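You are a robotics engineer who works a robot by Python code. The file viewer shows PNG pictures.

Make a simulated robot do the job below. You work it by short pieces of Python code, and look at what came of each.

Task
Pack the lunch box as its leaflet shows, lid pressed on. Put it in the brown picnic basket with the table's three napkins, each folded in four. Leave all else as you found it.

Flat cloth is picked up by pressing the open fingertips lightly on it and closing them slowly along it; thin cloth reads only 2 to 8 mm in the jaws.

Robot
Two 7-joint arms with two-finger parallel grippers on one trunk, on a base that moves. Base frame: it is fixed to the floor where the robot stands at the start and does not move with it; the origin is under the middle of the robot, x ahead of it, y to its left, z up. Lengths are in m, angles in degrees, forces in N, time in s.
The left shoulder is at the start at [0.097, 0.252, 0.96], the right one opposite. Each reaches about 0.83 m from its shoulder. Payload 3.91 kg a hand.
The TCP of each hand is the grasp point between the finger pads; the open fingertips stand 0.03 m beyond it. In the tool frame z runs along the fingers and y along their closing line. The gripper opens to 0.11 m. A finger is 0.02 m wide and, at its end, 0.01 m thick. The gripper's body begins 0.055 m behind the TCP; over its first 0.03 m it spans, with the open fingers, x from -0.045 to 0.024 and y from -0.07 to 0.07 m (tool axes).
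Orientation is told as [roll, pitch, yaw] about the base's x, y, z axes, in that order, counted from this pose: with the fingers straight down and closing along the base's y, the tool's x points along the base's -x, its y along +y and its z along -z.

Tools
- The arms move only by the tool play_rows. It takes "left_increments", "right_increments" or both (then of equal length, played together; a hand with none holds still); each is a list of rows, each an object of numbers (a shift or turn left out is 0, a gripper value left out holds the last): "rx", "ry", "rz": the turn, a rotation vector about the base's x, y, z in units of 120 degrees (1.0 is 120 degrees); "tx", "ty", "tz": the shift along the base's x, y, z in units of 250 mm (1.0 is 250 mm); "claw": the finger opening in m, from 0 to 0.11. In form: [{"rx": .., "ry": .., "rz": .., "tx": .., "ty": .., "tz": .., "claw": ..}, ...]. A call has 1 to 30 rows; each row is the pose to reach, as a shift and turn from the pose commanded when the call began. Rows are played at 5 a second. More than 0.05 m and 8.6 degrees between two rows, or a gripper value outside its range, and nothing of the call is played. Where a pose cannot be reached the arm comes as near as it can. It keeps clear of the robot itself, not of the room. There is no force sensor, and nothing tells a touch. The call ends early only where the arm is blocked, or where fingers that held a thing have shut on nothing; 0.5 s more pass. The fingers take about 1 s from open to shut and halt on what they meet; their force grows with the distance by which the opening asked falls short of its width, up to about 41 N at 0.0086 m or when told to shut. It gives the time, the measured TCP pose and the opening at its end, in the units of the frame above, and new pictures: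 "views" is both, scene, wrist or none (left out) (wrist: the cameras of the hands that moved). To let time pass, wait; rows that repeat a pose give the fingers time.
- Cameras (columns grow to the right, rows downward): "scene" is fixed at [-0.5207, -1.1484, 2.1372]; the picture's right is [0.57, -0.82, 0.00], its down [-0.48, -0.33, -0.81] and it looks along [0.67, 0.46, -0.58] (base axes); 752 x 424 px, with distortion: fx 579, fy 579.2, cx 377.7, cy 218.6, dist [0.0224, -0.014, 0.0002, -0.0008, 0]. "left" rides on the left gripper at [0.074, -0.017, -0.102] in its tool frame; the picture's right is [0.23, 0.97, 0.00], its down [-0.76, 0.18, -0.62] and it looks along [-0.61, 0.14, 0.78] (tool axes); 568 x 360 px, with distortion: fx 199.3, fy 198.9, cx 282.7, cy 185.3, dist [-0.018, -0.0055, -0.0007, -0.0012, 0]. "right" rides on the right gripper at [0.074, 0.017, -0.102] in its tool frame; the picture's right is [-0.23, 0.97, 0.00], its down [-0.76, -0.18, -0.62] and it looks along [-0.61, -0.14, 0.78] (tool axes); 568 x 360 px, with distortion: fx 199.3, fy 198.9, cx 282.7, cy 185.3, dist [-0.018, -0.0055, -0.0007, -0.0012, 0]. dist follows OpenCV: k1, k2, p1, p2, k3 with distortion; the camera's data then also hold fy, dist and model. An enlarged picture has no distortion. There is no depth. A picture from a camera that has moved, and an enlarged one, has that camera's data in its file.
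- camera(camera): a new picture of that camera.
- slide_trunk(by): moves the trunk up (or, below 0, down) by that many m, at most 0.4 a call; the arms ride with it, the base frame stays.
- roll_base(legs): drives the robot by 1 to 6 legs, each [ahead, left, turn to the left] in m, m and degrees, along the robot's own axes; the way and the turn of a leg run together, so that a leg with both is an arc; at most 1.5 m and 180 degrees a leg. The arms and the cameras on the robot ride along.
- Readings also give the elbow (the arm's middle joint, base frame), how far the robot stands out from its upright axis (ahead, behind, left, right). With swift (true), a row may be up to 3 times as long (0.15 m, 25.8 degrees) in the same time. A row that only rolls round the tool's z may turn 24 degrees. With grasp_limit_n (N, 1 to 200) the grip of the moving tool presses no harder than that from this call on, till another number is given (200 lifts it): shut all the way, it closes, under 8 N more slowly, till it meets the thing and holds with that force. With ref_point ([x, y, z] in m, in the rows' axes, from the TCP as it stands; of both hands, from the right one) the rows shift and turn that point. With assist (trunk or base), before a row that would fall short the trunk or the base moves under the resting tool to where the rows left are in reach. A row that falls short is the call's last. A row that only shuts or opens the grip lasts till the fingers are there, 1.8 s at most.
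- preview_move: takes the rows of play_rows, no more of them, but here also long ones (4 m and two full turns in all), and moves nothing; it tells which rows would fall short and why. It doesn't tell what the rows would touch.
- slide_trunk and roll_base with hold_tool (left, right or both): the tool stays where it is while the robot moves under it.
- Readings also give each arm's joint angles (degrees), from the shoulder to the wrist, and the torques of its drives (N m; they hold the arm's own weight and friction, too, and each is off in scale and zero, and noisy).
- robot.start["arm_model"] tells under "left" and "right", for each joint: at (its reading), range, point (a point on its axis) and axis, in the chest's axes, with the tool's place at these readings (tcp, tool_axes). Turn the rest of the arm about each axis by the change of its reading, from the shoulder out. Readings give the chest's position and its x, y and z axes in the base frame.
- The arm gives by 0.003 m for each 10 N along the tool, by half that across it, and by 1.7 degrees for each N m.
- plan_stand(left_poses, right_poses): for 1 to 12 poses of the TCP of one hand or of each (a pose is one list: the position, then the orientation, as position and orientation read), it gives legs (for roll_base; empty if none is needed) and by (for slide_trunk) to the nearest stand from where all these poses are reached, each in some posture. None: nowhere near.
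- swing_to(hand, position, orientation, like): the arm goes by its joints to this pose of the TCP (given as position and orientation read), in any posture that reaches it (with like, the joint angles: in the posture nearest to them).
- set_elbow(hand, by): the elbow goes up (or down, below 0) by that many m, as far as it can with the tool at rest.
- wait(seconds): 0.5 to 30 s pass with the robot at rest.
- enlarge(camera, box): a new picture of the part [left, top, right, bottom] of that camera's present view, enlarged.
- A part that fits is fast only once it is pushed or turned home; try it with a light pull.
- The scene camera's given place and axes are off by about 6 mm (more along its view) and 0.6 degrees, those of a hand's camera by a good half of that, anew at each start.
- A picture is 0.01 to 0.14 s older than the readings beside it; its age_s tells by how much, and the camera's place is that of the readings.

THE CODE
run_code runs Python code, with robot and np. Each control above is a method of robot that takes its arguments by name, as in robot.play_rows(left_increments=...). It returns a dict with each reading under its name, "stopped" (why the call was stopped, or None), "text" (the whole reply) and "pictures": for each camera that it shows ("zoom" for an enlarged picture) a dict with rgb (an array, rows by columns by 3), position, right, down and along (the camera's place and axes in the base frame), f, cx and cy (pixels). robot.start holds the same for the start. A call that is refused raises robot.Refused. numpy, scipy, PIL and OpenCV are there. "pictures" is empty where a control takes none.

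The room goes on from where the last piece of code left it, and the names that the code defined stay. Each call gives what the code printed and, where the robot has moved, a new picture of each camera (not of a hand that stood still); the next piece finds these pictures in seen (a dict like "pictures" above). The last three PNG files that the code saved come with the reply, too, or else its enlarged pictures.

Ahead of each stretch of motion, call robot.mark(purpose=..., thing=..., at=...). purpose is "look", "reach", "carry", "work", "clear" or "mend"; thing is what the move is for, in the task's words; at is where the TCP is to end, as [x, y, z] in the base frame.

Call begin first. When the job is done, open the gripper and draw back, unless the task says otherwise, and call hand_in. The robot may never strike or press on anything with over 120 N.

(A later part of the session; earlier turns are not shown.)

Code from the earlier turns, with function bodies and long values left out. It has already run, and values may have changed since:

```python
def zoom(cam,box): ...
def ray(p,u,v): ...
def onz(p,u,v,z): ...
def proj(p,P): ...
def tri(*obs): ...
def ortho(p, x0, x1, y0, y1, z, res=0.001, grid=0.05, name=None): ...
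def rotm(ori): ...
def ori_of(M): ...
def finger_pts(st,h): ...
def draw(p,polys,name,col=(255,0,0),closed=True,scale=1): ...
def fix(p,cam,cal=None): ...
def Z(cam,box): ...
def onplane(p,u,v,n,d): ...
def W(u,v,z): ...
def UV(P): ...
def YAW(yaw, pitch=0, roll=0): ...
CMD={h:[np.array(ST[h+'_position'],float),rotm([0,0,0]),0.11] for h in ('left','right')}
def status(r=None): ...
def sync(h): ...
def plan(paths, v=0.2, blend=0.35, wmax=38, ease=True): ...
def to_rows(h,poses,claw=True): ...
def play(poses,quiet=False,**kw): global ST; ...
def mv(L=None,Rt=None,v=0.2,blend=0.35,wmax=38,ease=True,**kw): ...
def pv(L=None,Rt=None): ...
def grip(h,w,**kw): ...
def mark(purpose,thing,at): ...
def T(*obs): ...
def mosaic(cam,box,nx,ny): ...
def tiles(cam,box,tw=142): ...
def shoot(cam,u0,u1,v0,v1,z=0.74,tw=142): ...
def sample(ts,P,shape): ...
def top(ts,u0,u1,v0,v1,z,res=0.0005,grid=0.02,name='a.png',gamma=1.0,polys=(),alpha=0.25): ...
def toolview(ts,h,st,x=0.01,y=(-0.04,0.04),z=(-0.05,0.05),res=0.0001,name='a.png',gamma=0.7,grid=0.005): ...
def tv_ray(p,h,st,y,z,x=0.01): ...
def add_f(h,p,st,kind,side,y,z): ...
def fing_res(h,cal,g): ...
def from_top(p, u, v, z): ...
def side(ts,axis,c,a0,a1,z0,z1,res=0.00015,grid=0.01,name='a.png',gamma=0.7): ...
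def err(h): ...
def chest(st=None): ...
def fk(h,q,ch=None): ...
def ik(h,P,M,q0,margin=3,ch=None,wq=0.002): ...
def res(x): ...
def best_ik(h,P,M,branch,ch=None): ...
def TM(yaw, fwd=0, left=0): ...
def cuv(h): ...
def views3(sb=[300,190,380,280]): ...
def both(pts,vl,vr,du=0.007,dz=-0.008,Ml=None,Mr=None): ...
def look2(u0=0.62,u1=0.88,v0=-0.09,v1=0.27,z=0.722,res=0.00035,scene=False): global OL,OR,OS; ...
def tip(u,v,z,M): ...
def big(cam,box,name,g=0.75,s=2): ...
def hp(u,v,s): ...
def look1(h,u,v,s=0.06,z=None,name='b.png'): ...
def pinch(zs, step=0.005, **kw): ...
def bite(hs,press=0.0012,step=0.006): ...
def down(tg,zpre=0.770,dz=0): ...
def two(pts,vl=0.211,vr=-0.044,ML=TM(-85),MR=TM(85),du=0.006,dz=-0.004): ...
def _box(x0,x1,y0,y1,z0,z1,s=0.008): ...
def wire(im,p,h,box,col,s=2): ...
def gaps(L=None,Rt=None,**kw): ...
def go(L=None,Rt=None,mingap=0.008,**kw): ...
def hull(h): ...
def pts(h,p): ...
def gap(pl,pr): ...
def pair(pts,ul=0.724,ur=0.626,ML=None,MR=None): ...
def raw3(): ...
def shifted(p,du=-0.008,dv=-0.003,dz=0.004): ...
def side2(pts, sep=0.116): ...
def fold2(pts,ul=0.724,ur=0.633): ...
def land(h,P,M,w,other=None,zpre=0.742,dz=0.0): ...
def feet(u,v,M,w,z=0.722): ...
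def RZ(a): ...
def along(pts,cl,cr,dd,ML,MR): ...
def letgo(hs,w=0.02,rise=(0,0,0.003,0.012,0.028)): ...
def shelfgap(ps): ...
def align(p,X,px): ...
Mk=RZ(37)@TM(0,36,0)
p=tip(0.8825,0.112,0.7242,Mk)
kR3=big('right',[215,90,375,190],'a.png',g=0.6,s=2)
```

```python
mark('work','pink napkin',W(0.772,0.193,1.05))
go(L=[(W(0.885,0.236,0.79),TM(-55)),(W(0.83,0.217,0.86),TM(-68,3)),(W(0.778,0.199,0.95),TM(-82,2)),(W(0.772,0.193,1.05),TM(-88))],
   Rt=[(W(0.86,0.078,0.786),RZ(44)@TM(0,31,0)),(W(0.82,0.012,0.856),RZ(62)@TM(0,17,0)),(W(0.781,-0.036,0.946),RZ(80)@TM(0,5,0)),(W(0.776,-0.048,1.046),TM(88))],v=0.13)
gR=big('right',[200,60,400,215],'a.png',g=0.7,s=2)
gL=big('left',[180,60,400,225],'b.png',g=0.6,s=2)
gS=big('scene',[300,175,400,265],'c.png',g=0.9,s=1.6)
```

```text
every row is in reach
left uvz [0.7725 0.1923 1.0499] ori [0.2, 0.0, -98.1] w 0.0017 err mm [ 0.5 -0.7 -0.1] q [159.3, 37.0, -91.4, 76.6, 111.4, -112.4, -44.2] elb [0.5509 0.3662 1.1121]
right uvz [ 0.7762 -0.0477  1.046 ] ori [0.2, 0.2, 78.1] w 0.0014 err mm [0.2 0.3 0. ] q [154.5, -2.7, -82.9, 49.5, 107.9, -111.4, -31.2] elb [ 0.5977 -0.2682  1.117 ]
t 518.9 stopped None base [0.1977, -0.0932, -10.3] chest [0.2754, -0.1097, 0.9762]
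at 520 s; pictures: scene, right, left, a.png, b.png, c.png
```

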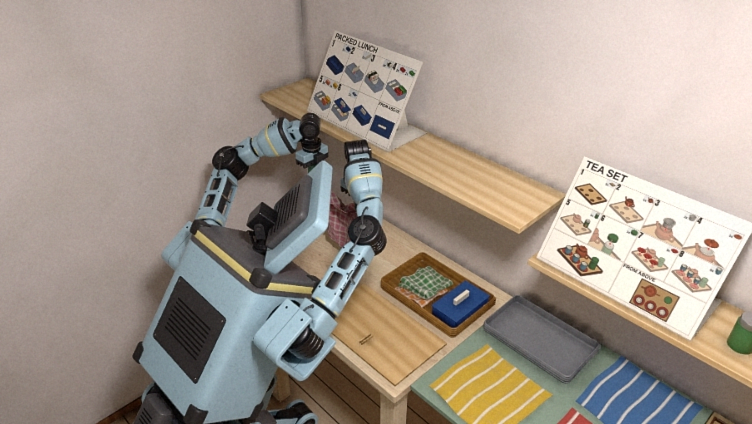

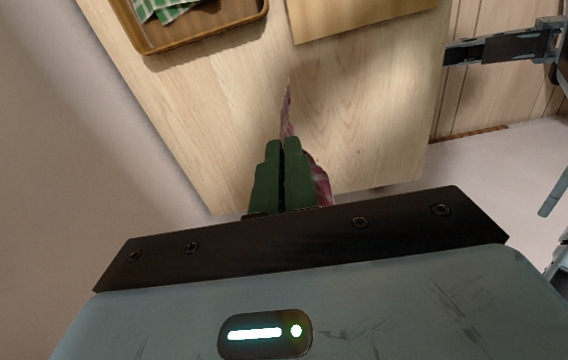

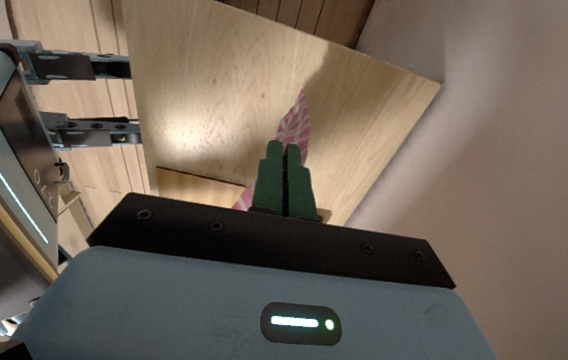

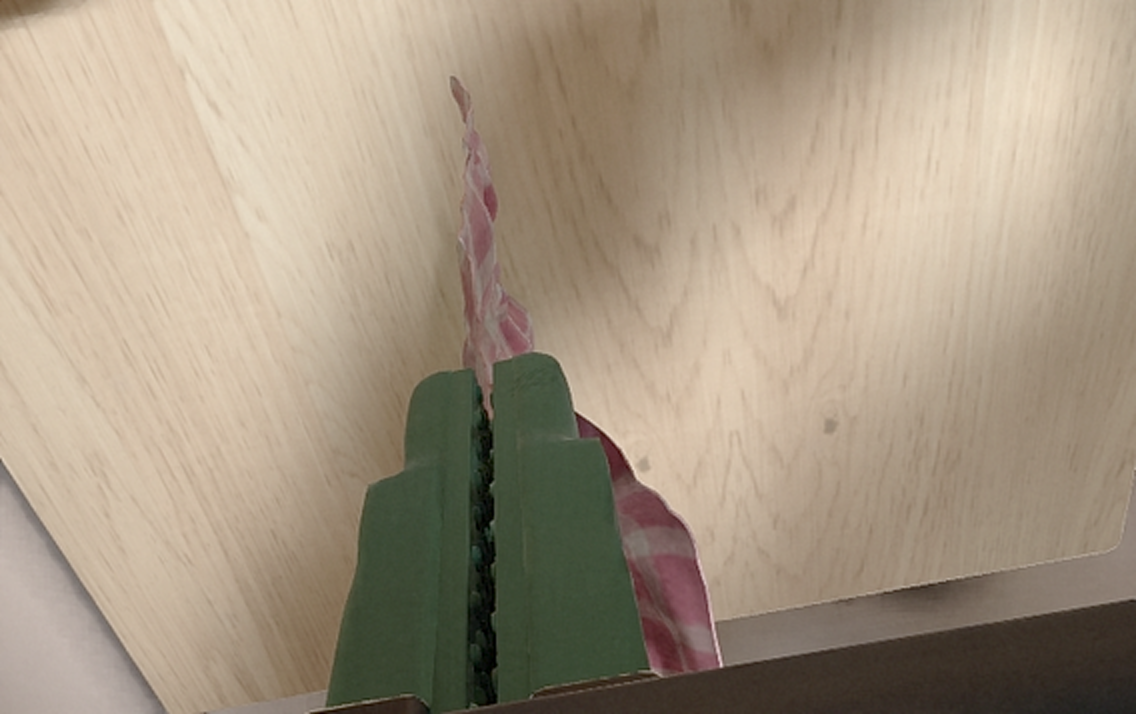

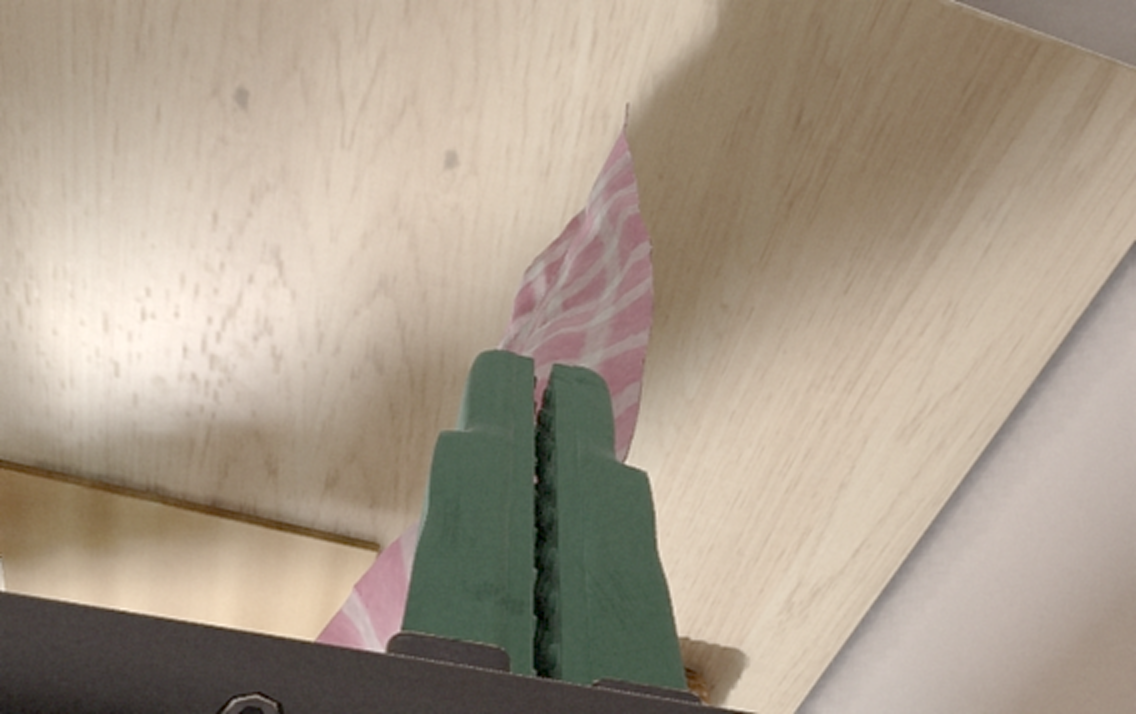

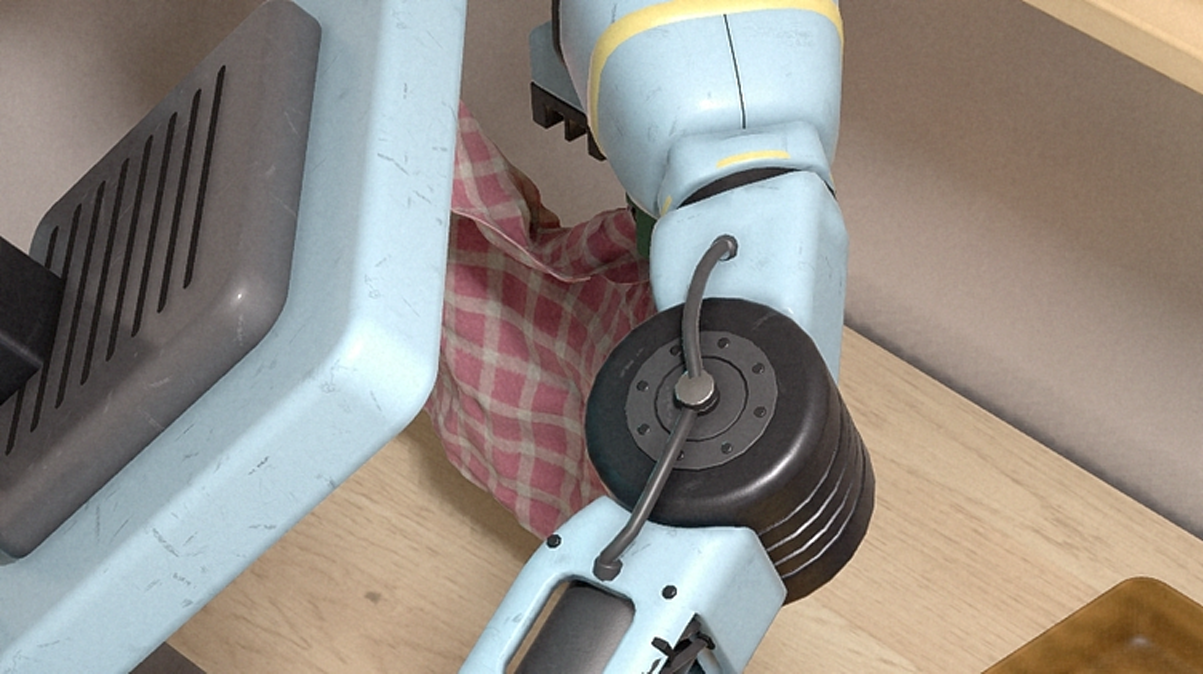

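```python
mark('work','pink napkin',W(0.65,0.202,0.808))
KW=dict(vl=0.202,vr=-0.058,ML=TM(-88),MR=TM(88),du=0.004)
pth=two([(0.776,1.036),(0.762,1.018),(0.738,0.998),(0.708,0.974),(0.673,0.943)],**KW)
go(**pth,v=0.08)
look2(0.60,0.86,-0.10,0.26,z=0.722,res=0.00038)
gS=big('scene',[295,220,375,295],'c.png',g=0.8,s=1.6)
```

```text
every row is in reach
left uvz [0.6731 0.2021 0.9433] ori [0.1, -0.1, -98.0] w 0.0017 err mm [0.1 0.1 0.3] q [156.0, 55.4, -94.0, 113.2, 112.5, -101.0, -28.1] elb [0.499  0.4474 1.0619]
right uvz [ 0.6775 -0.0574  0.9388] ori [0.0, 0.4, 78.3] w 0.0014 err mm [ 0.5  0.6 -0.2] q [147.0, 11.9, -84.3, 93.7, 109.6, -98.5, -4.5] elb [ 0.6167 -0.3543  1.0759]
t 522.7 stopped None base [0.1977, -0.0932, -10.3] chest [0.2756, -0.1095, 0.9753]
cams [0.6545 0.2745 1.0465] [ 0.6621 -0.1271  1.0389]
at 524 s; pictures: scene, right, left, a.png, b.png, c.png
```

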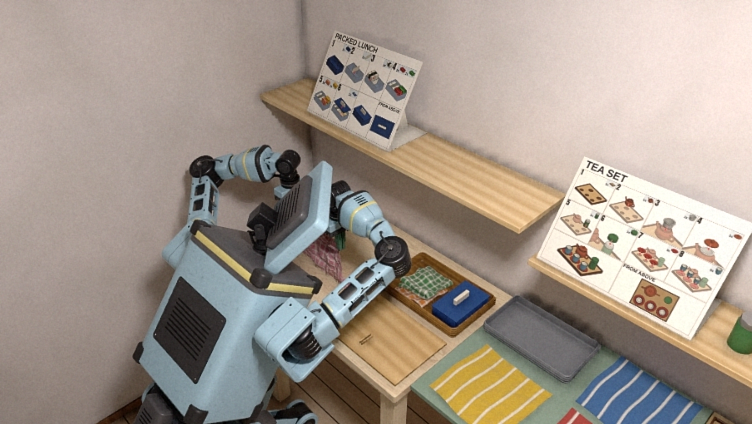

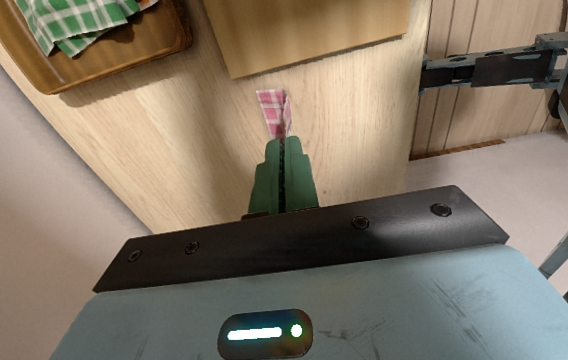

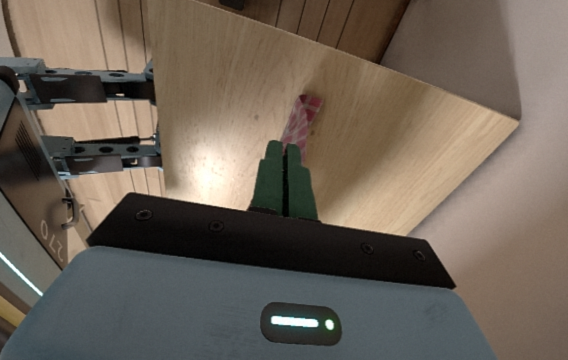

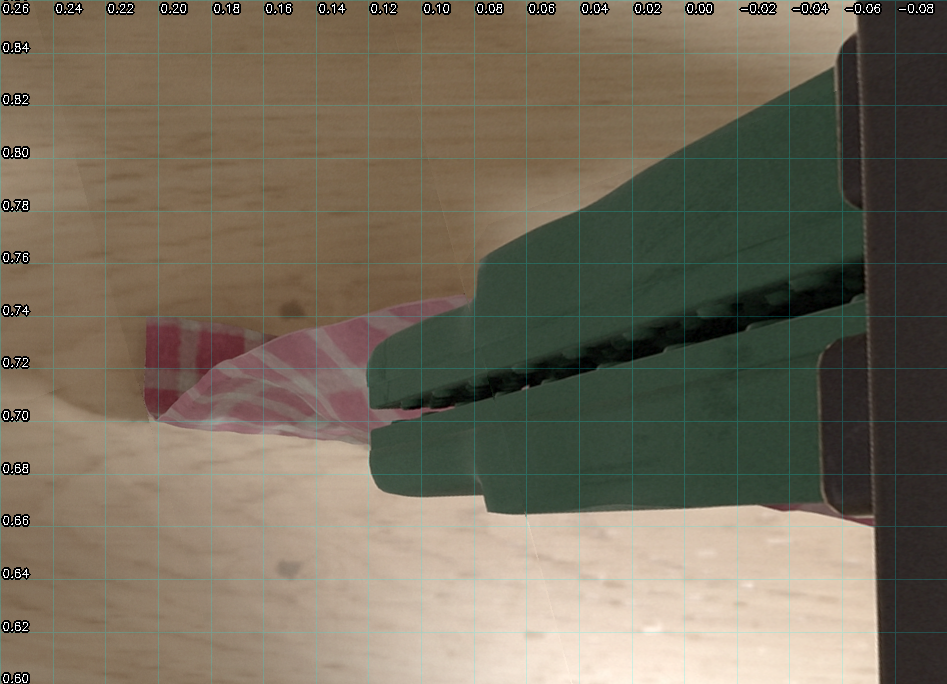

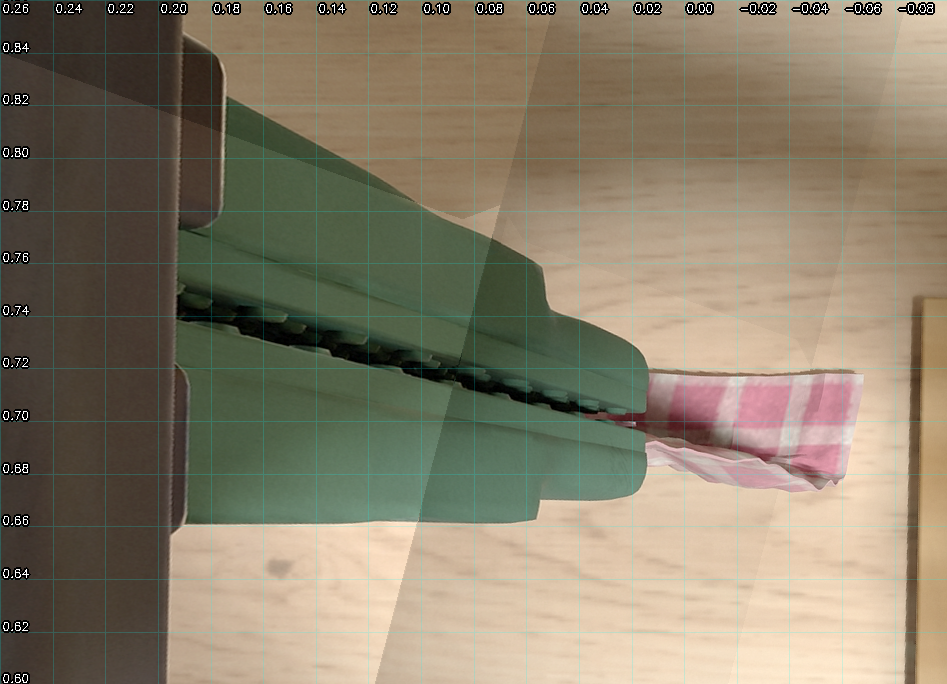

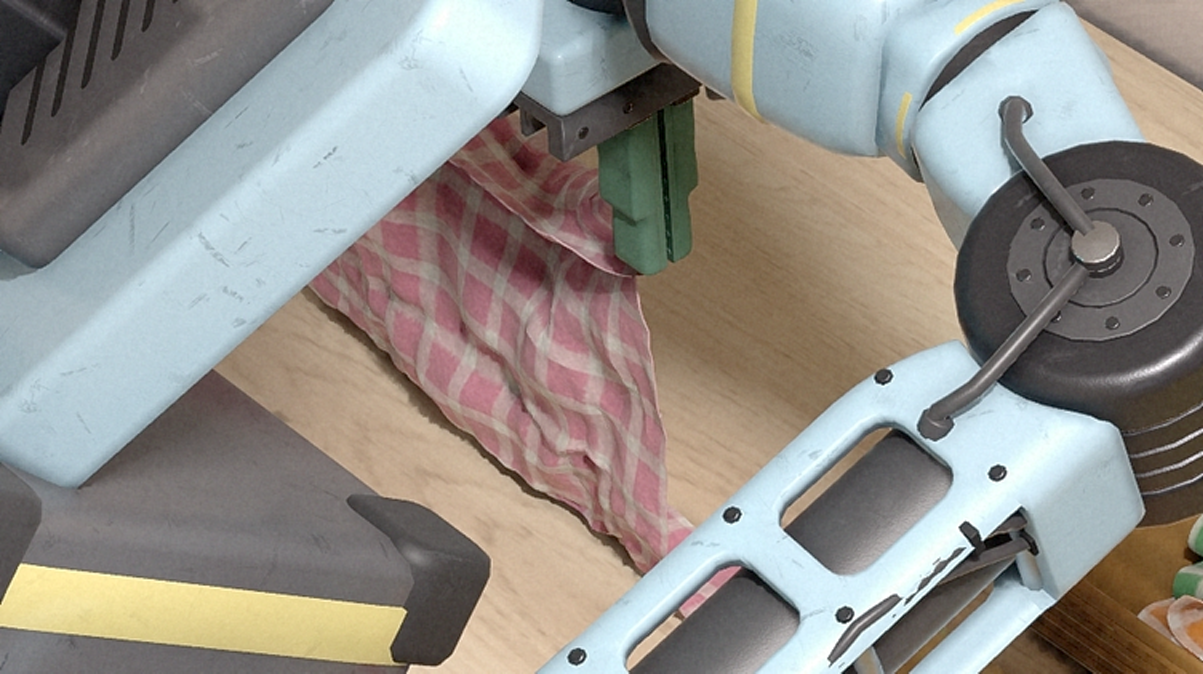

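```python
pts_=[(0.098,0.905,0,0),(0.138,0.868,3,0),(0.14,0.843,6,-3),(0.118,0.824,9,-7),(0.085,0.808,12,-12)]
cl,cr,dd=(0.737,0.201),(0.719,-0.065),(-0.997,0.06)
go(L=[tip(cl[0]+s*dd[0],cl[1]+s*dd[1],z-0.03,TM(-90-y,f)) for s,z,y,f in pts_],Rt=[tip(cr[0]+s*dd[0],cr[1]+s*dd[1],z-0.034,TM(86+y,f)) for s,z,y,f in pts_],v=0.08)
look2(0.54,0.80,-0.10,0.26,z=0.722,res=0.00038)
gS=big('scene',[295,235,370,305],'c.png',g=0.8,s=1.6)
```

```text
every row is in reach
left uvz [0.659  0.2061 0.8071] ori [-11.8, -2.4, -111.8] w 0.0017 err mm [ 0.5 -0.  -0.2] q [141.3, 56.6, -101.6, 115.5, 106.9, -93.1, -43.6] elb [0.5133 0.452  1.0071]
right uvz [ 0.6407 -0.0596  0.803 ] ori [11.9, -1.4, 88.1] w 0.0014 err mm [ 0.2  0.3 -0.3] q [132.7, 13.5, -91.4, 100.9, 106.7, -89.9, -11.5] elb [ 0.6337 -0.3635  0.9931]
t 527.1 stopped None base [0.1977, -0.0932, -10.3] chest [0.2752, -0.1096, 0.9764]
cams [0.6802 0.2807 0.9082] [ 0.658 -0.131  0.902]
at 527 s; pictures: scene, right, left, a.png, b.png, c.png
```

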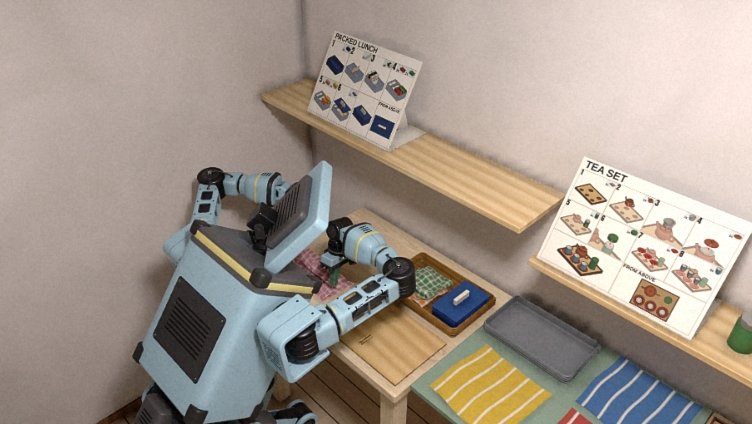

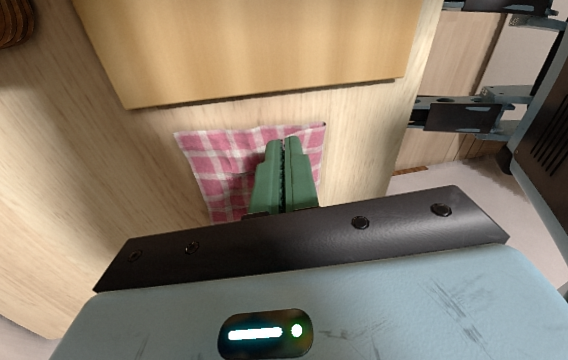

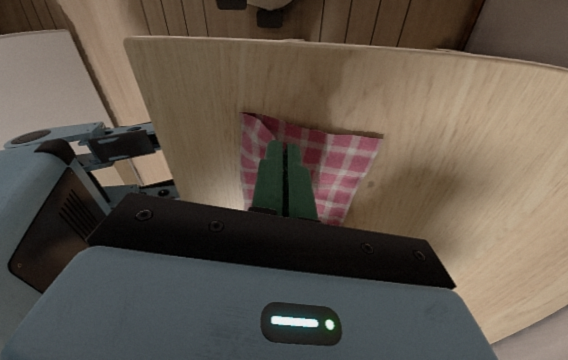

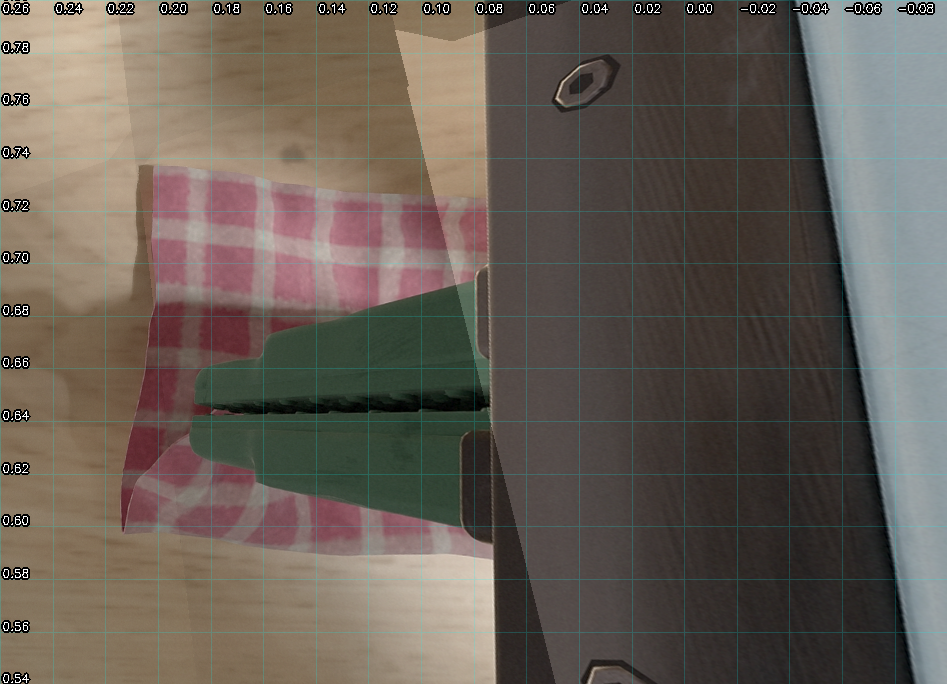

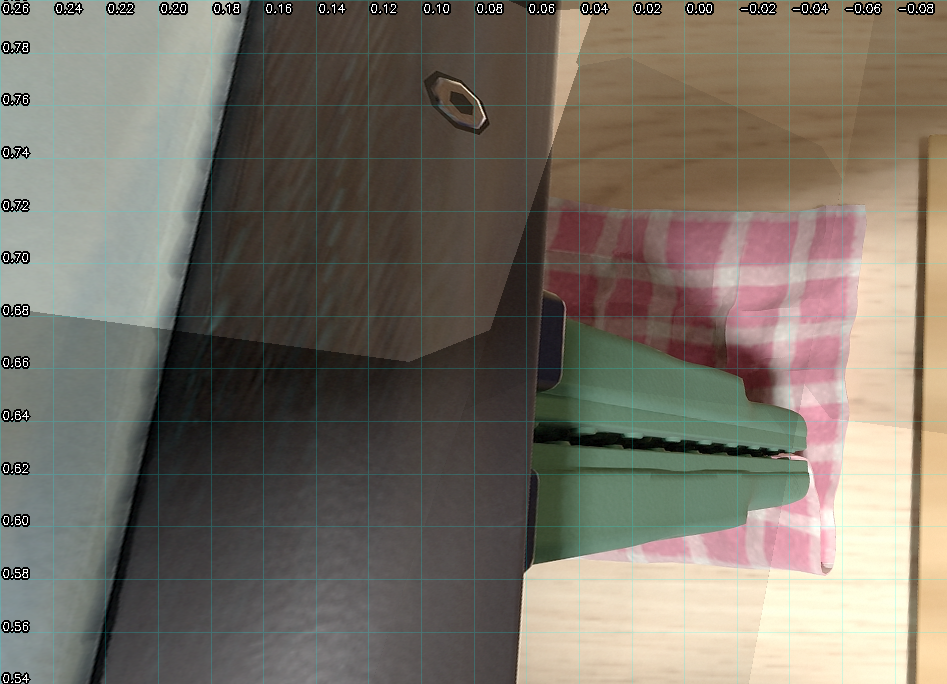

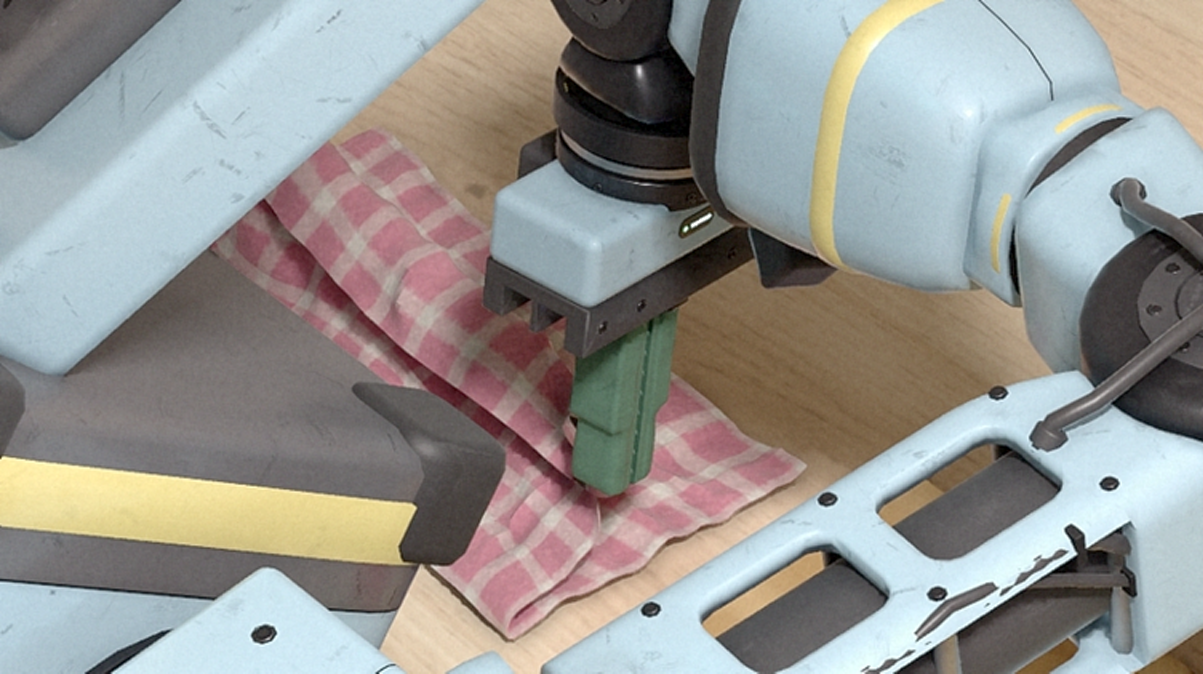

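```python
mark('work','pink napkin',W(0.72,0.206,0.768))
go(L=[tip(0.682,0.2085,0.772,TM(-104,-15))],Rt=[tip(0.665,-0.0655,0.768,TM(100,-15))],v=0.05)
look2(0.54,0.80,-0.10,0.26,z=0.722,res=0.00038)
gS=big('scene',[295,235,370,305],'c.png',g=0.8,s=1.6)
```

```text
every row is in reach
left uvz [0.69   0.2078 0.8013] ori [-14.4, -3.5, -113.4] w 0.0017 err mm [ 0.2 -0.7  0.3] q [139.0, 52.5, -101.1, 106.5, 107.9, -94.9, -50.3] elb [0.5323 0.4362 1.0031]
right uvz [ 0.6726 -0.0645  0.7965] ori [14.7, -2.8, 89.9] w 0.0014 err mm [-0.1  1.  -0.5] q [130.6, 13.1, -90.9, 92.7, 107.6, -92.3, -20.9] elb [ 0.6345 -0.3612  0.9811]
t 528.6 stopped None base [0.1977, -0.0932, -10.3] chest [0.2754, -0.1098, 0.9764]
cams [0.7182 0.2824 0.9006] [ 0.6975 -0.137   0.893 ]
at 529 s; pictures: scene, right, left, a.png, b.png, c.png
```

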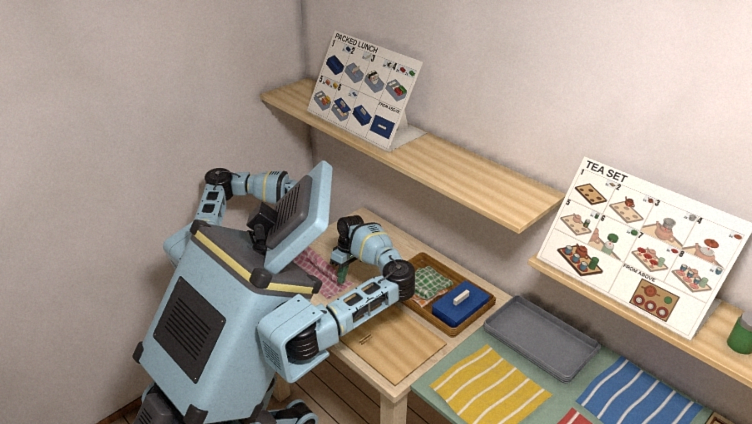

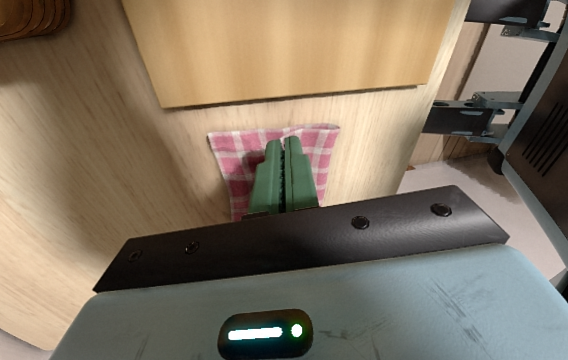

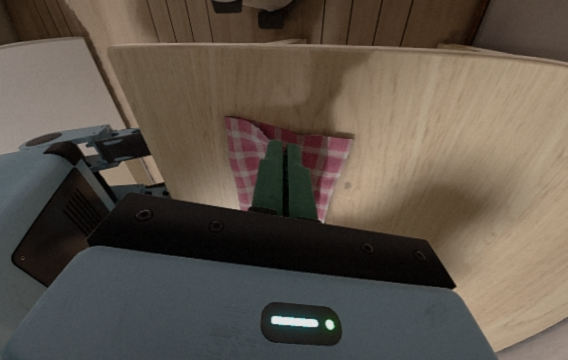

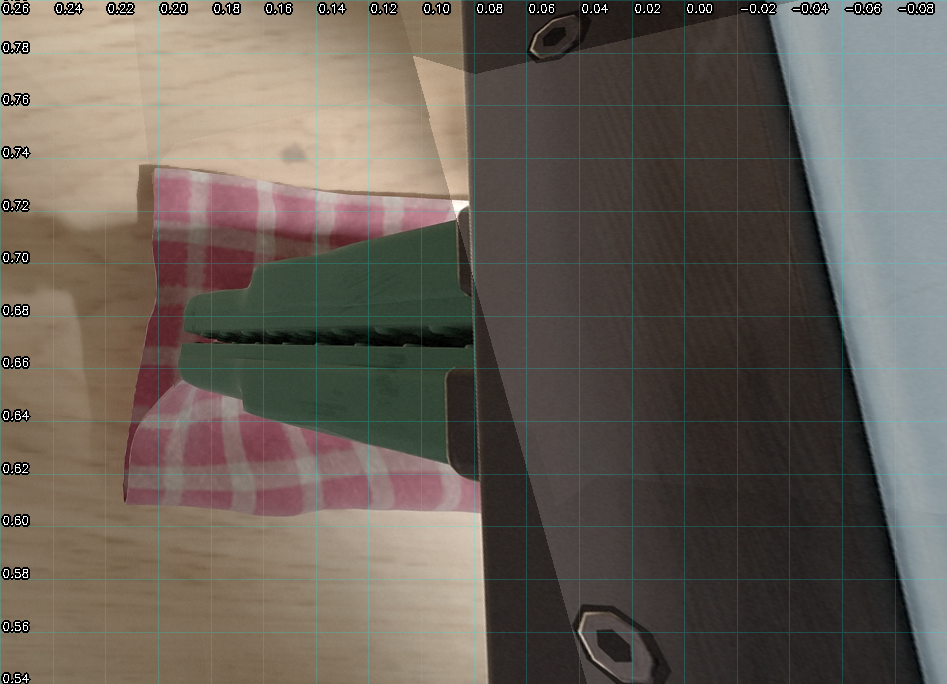

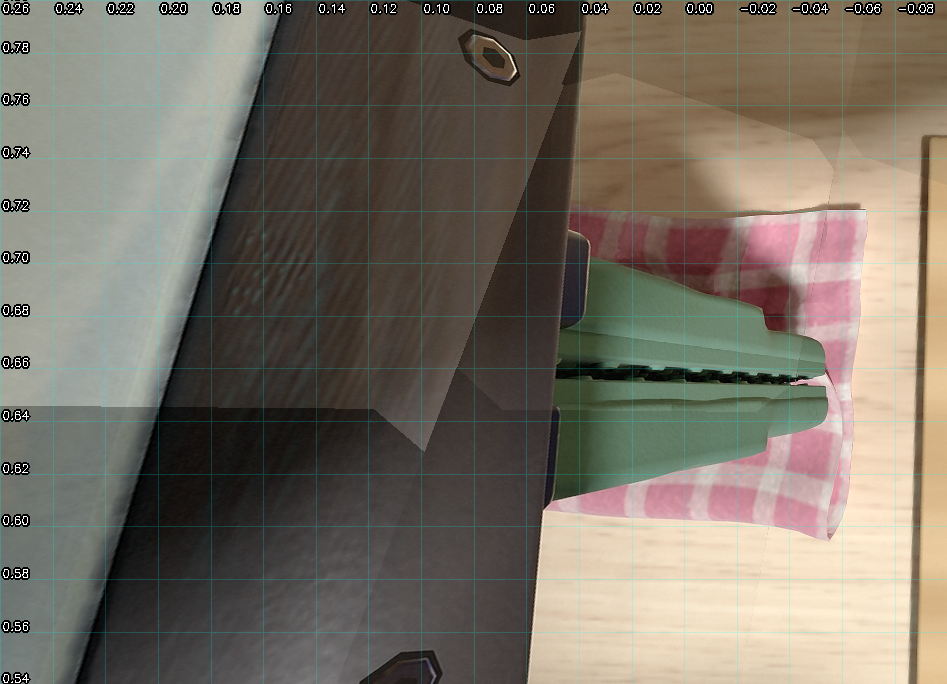

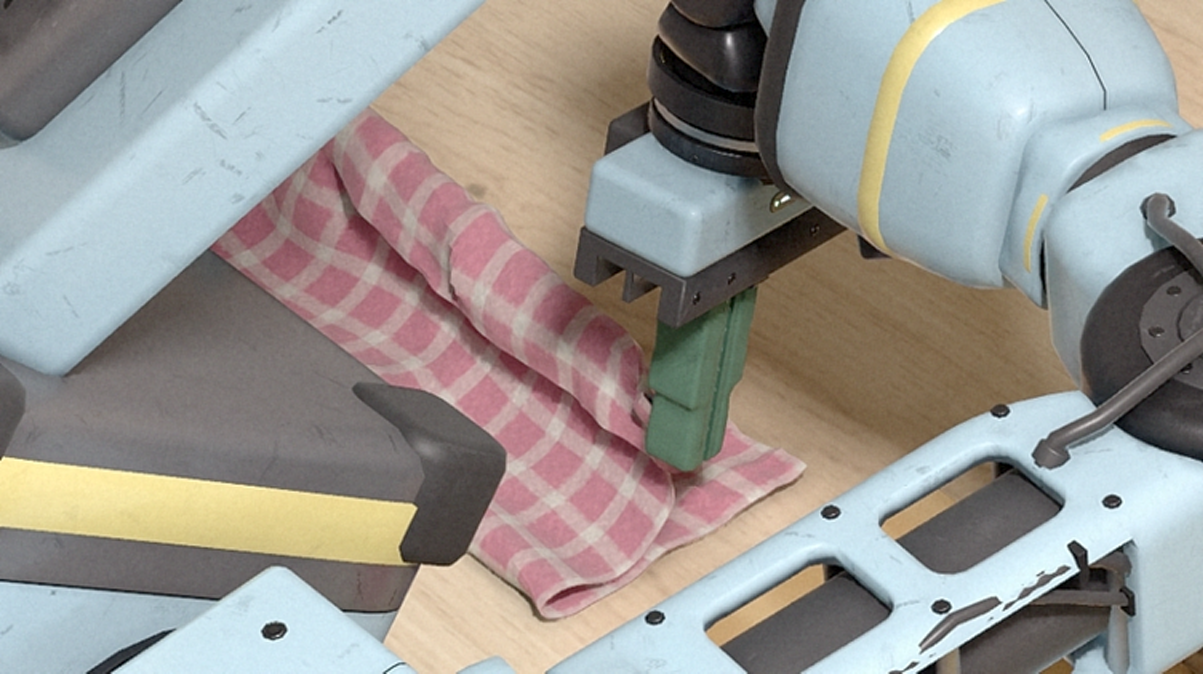

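```python
mark('mend','pink napkin',W(0.715,0.2,0.943))
def both(pts,vl=0.199,vr=-0.066):
    return dict(L=[tip(u,vl,z,TM(-y,f)) for u,z,y,f in pts],Rt=[tip(u+0.003,vr,z-0.004,TM(y,f)) for u,z,y,f in pts])
pv(Rt=[tip(0.73,0.066,0.72,TM(0))])
go(**both([(0.668,0.86,97,-15),(0.64,0.955,92,-16),(0.612,1.008,88,-17)]),v=0.12,quiet=True)
go(**both([(0.624,0.99,86,-15),(0.648,0.968,83,-11),(0.678,0.944,80,-7),(0.713,0.913,77,-3)]),v=0.08)
look2(0.58,0.84,-0.10,0.26,z=0.722,res=0.00038)
gS=big('scene',[295,220,375,295],'c.png',g=0.8,s=1.6)
```

```text
every row is in reach
every row is in reach
every row is in reach
left uvz [0.7155 0.199  0.9427] ori [-2.8, 0.9, -87.1] w 0.0017 err mm [ 0.9 -0.  -0.3] q [158.0, 49.1, -101.0, 101.9, 113.9, -99.8, -24.0] elb [0.5195 0.4225 1.08  ]
right uvz [ 0.7175 -0.0654  0.9388] ori [2.9, 1.0, 67.4] w 0.0014 err mm [-0.1  0.6 -0.2] q [147.8, 10.9, -88.2, 83.5, 112.0, -98.7, -3.1] elb [ 0.6154 -0.3472  1.0779]
t 534.2 stopped None base [0.1977, -0.0932, -10.3] chest [0.2753, -0.1097, 0.9756]
cams [0.6885 0.2659 1.0477] [ 0.6945 -0.1306  1.04  ]
at 535 s; pictures: scene, right, left, a.png, b.png, c.png
```

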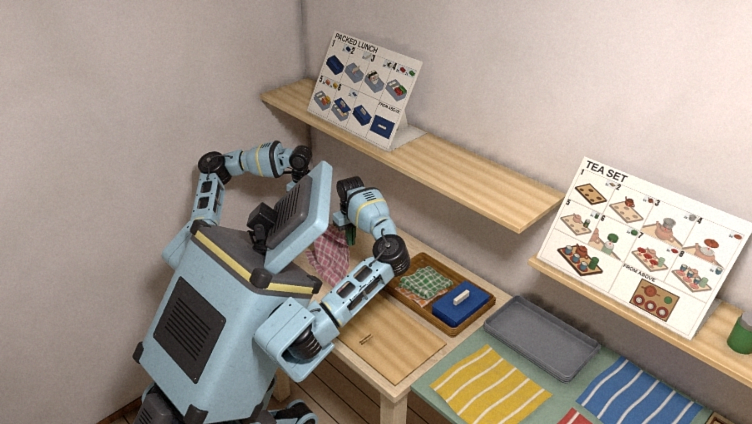

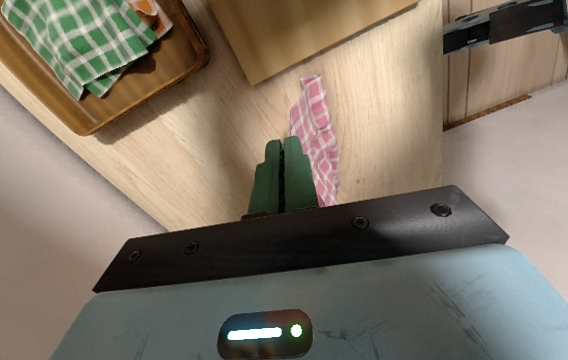

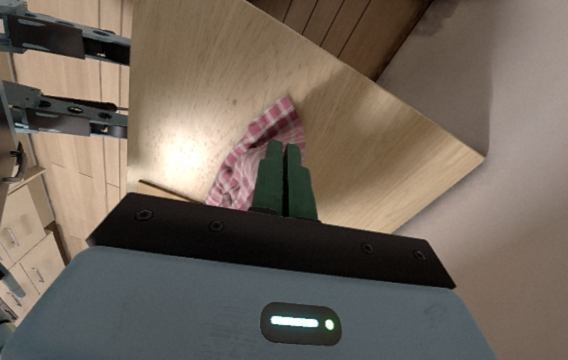

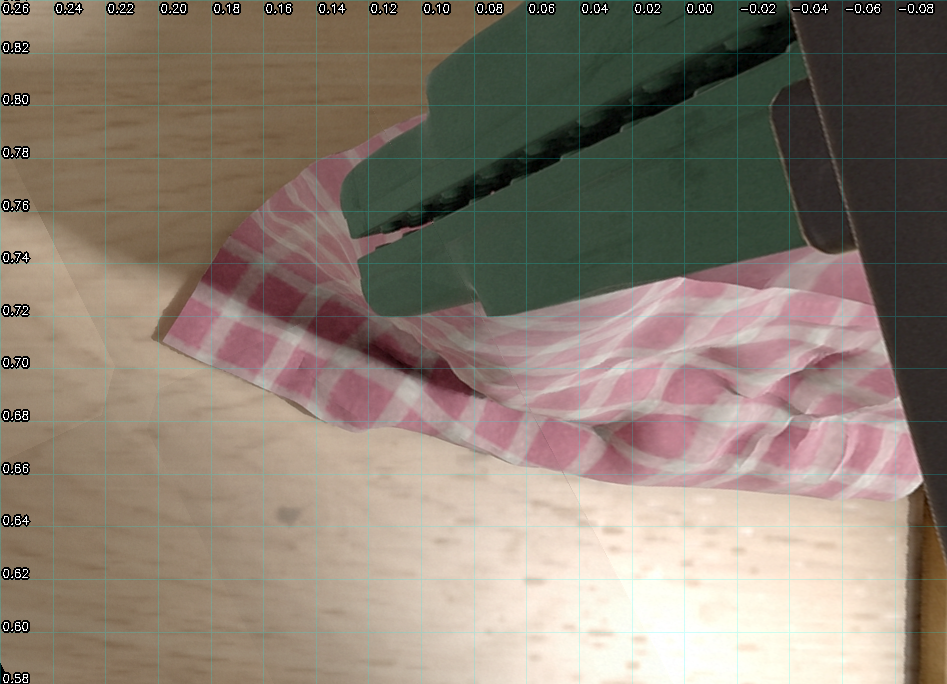

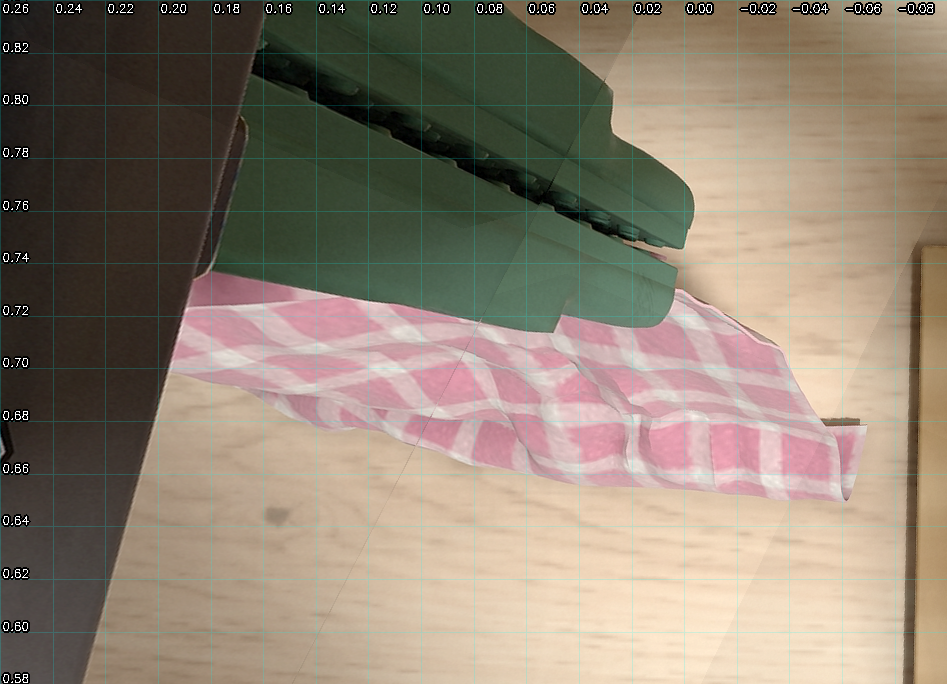

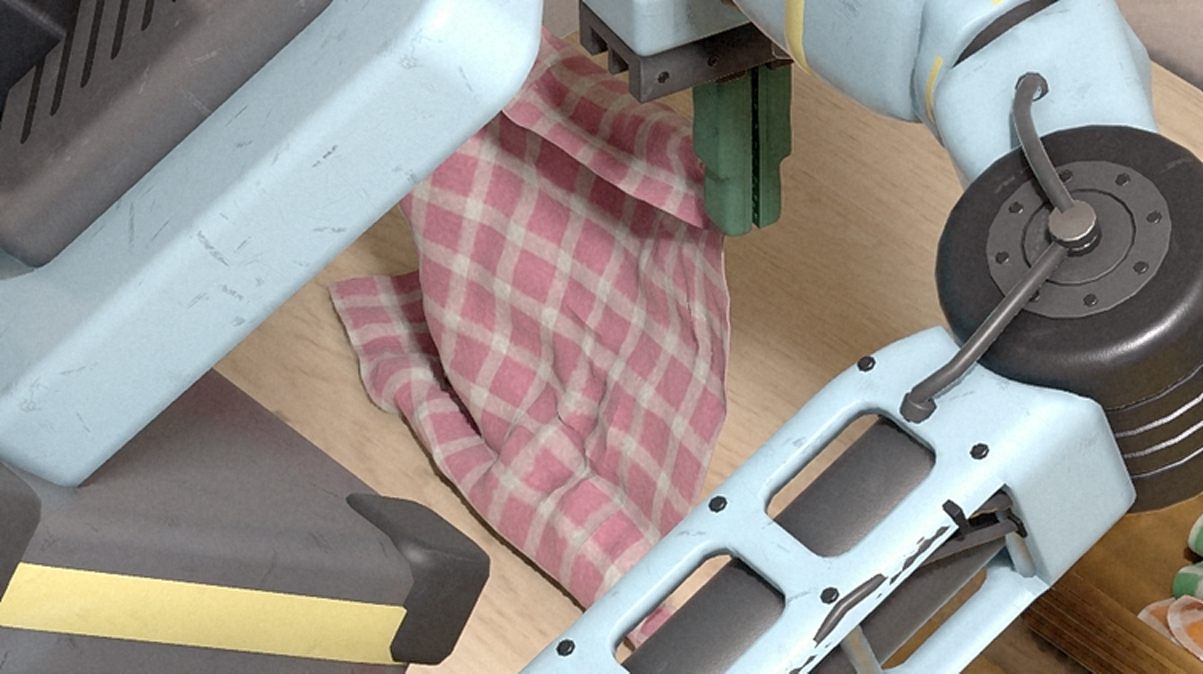

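```python
mark('mend','pink napkin',W(0.62,0.2,1.03))
go(**both([(0.715,0.975,80,-6),(0.68,1.003,84,-12),(0.612,1.003,86,-17)]),v=0.09,quiet=True)
ST=robot.wait(seconds=0.8)
gR=big('right',[200,60,400,215],'a.png',g=0.7,s=2)
gL=big('left',[180,60,400,225],'b.png',g=0.6,s=2)
gS=big('scene',[275,215,365,305],'c.png',g=0.9,s=1.6)
print(UV(gR['position']),UV(gL['position']))
```

```text
every row is in reach
[ 0.6351 -0.135   1.1283] [0.6312 0.2708 1.1361]
at 540 s; pictures: scene, right, left, a.png, b.png, c.png
```

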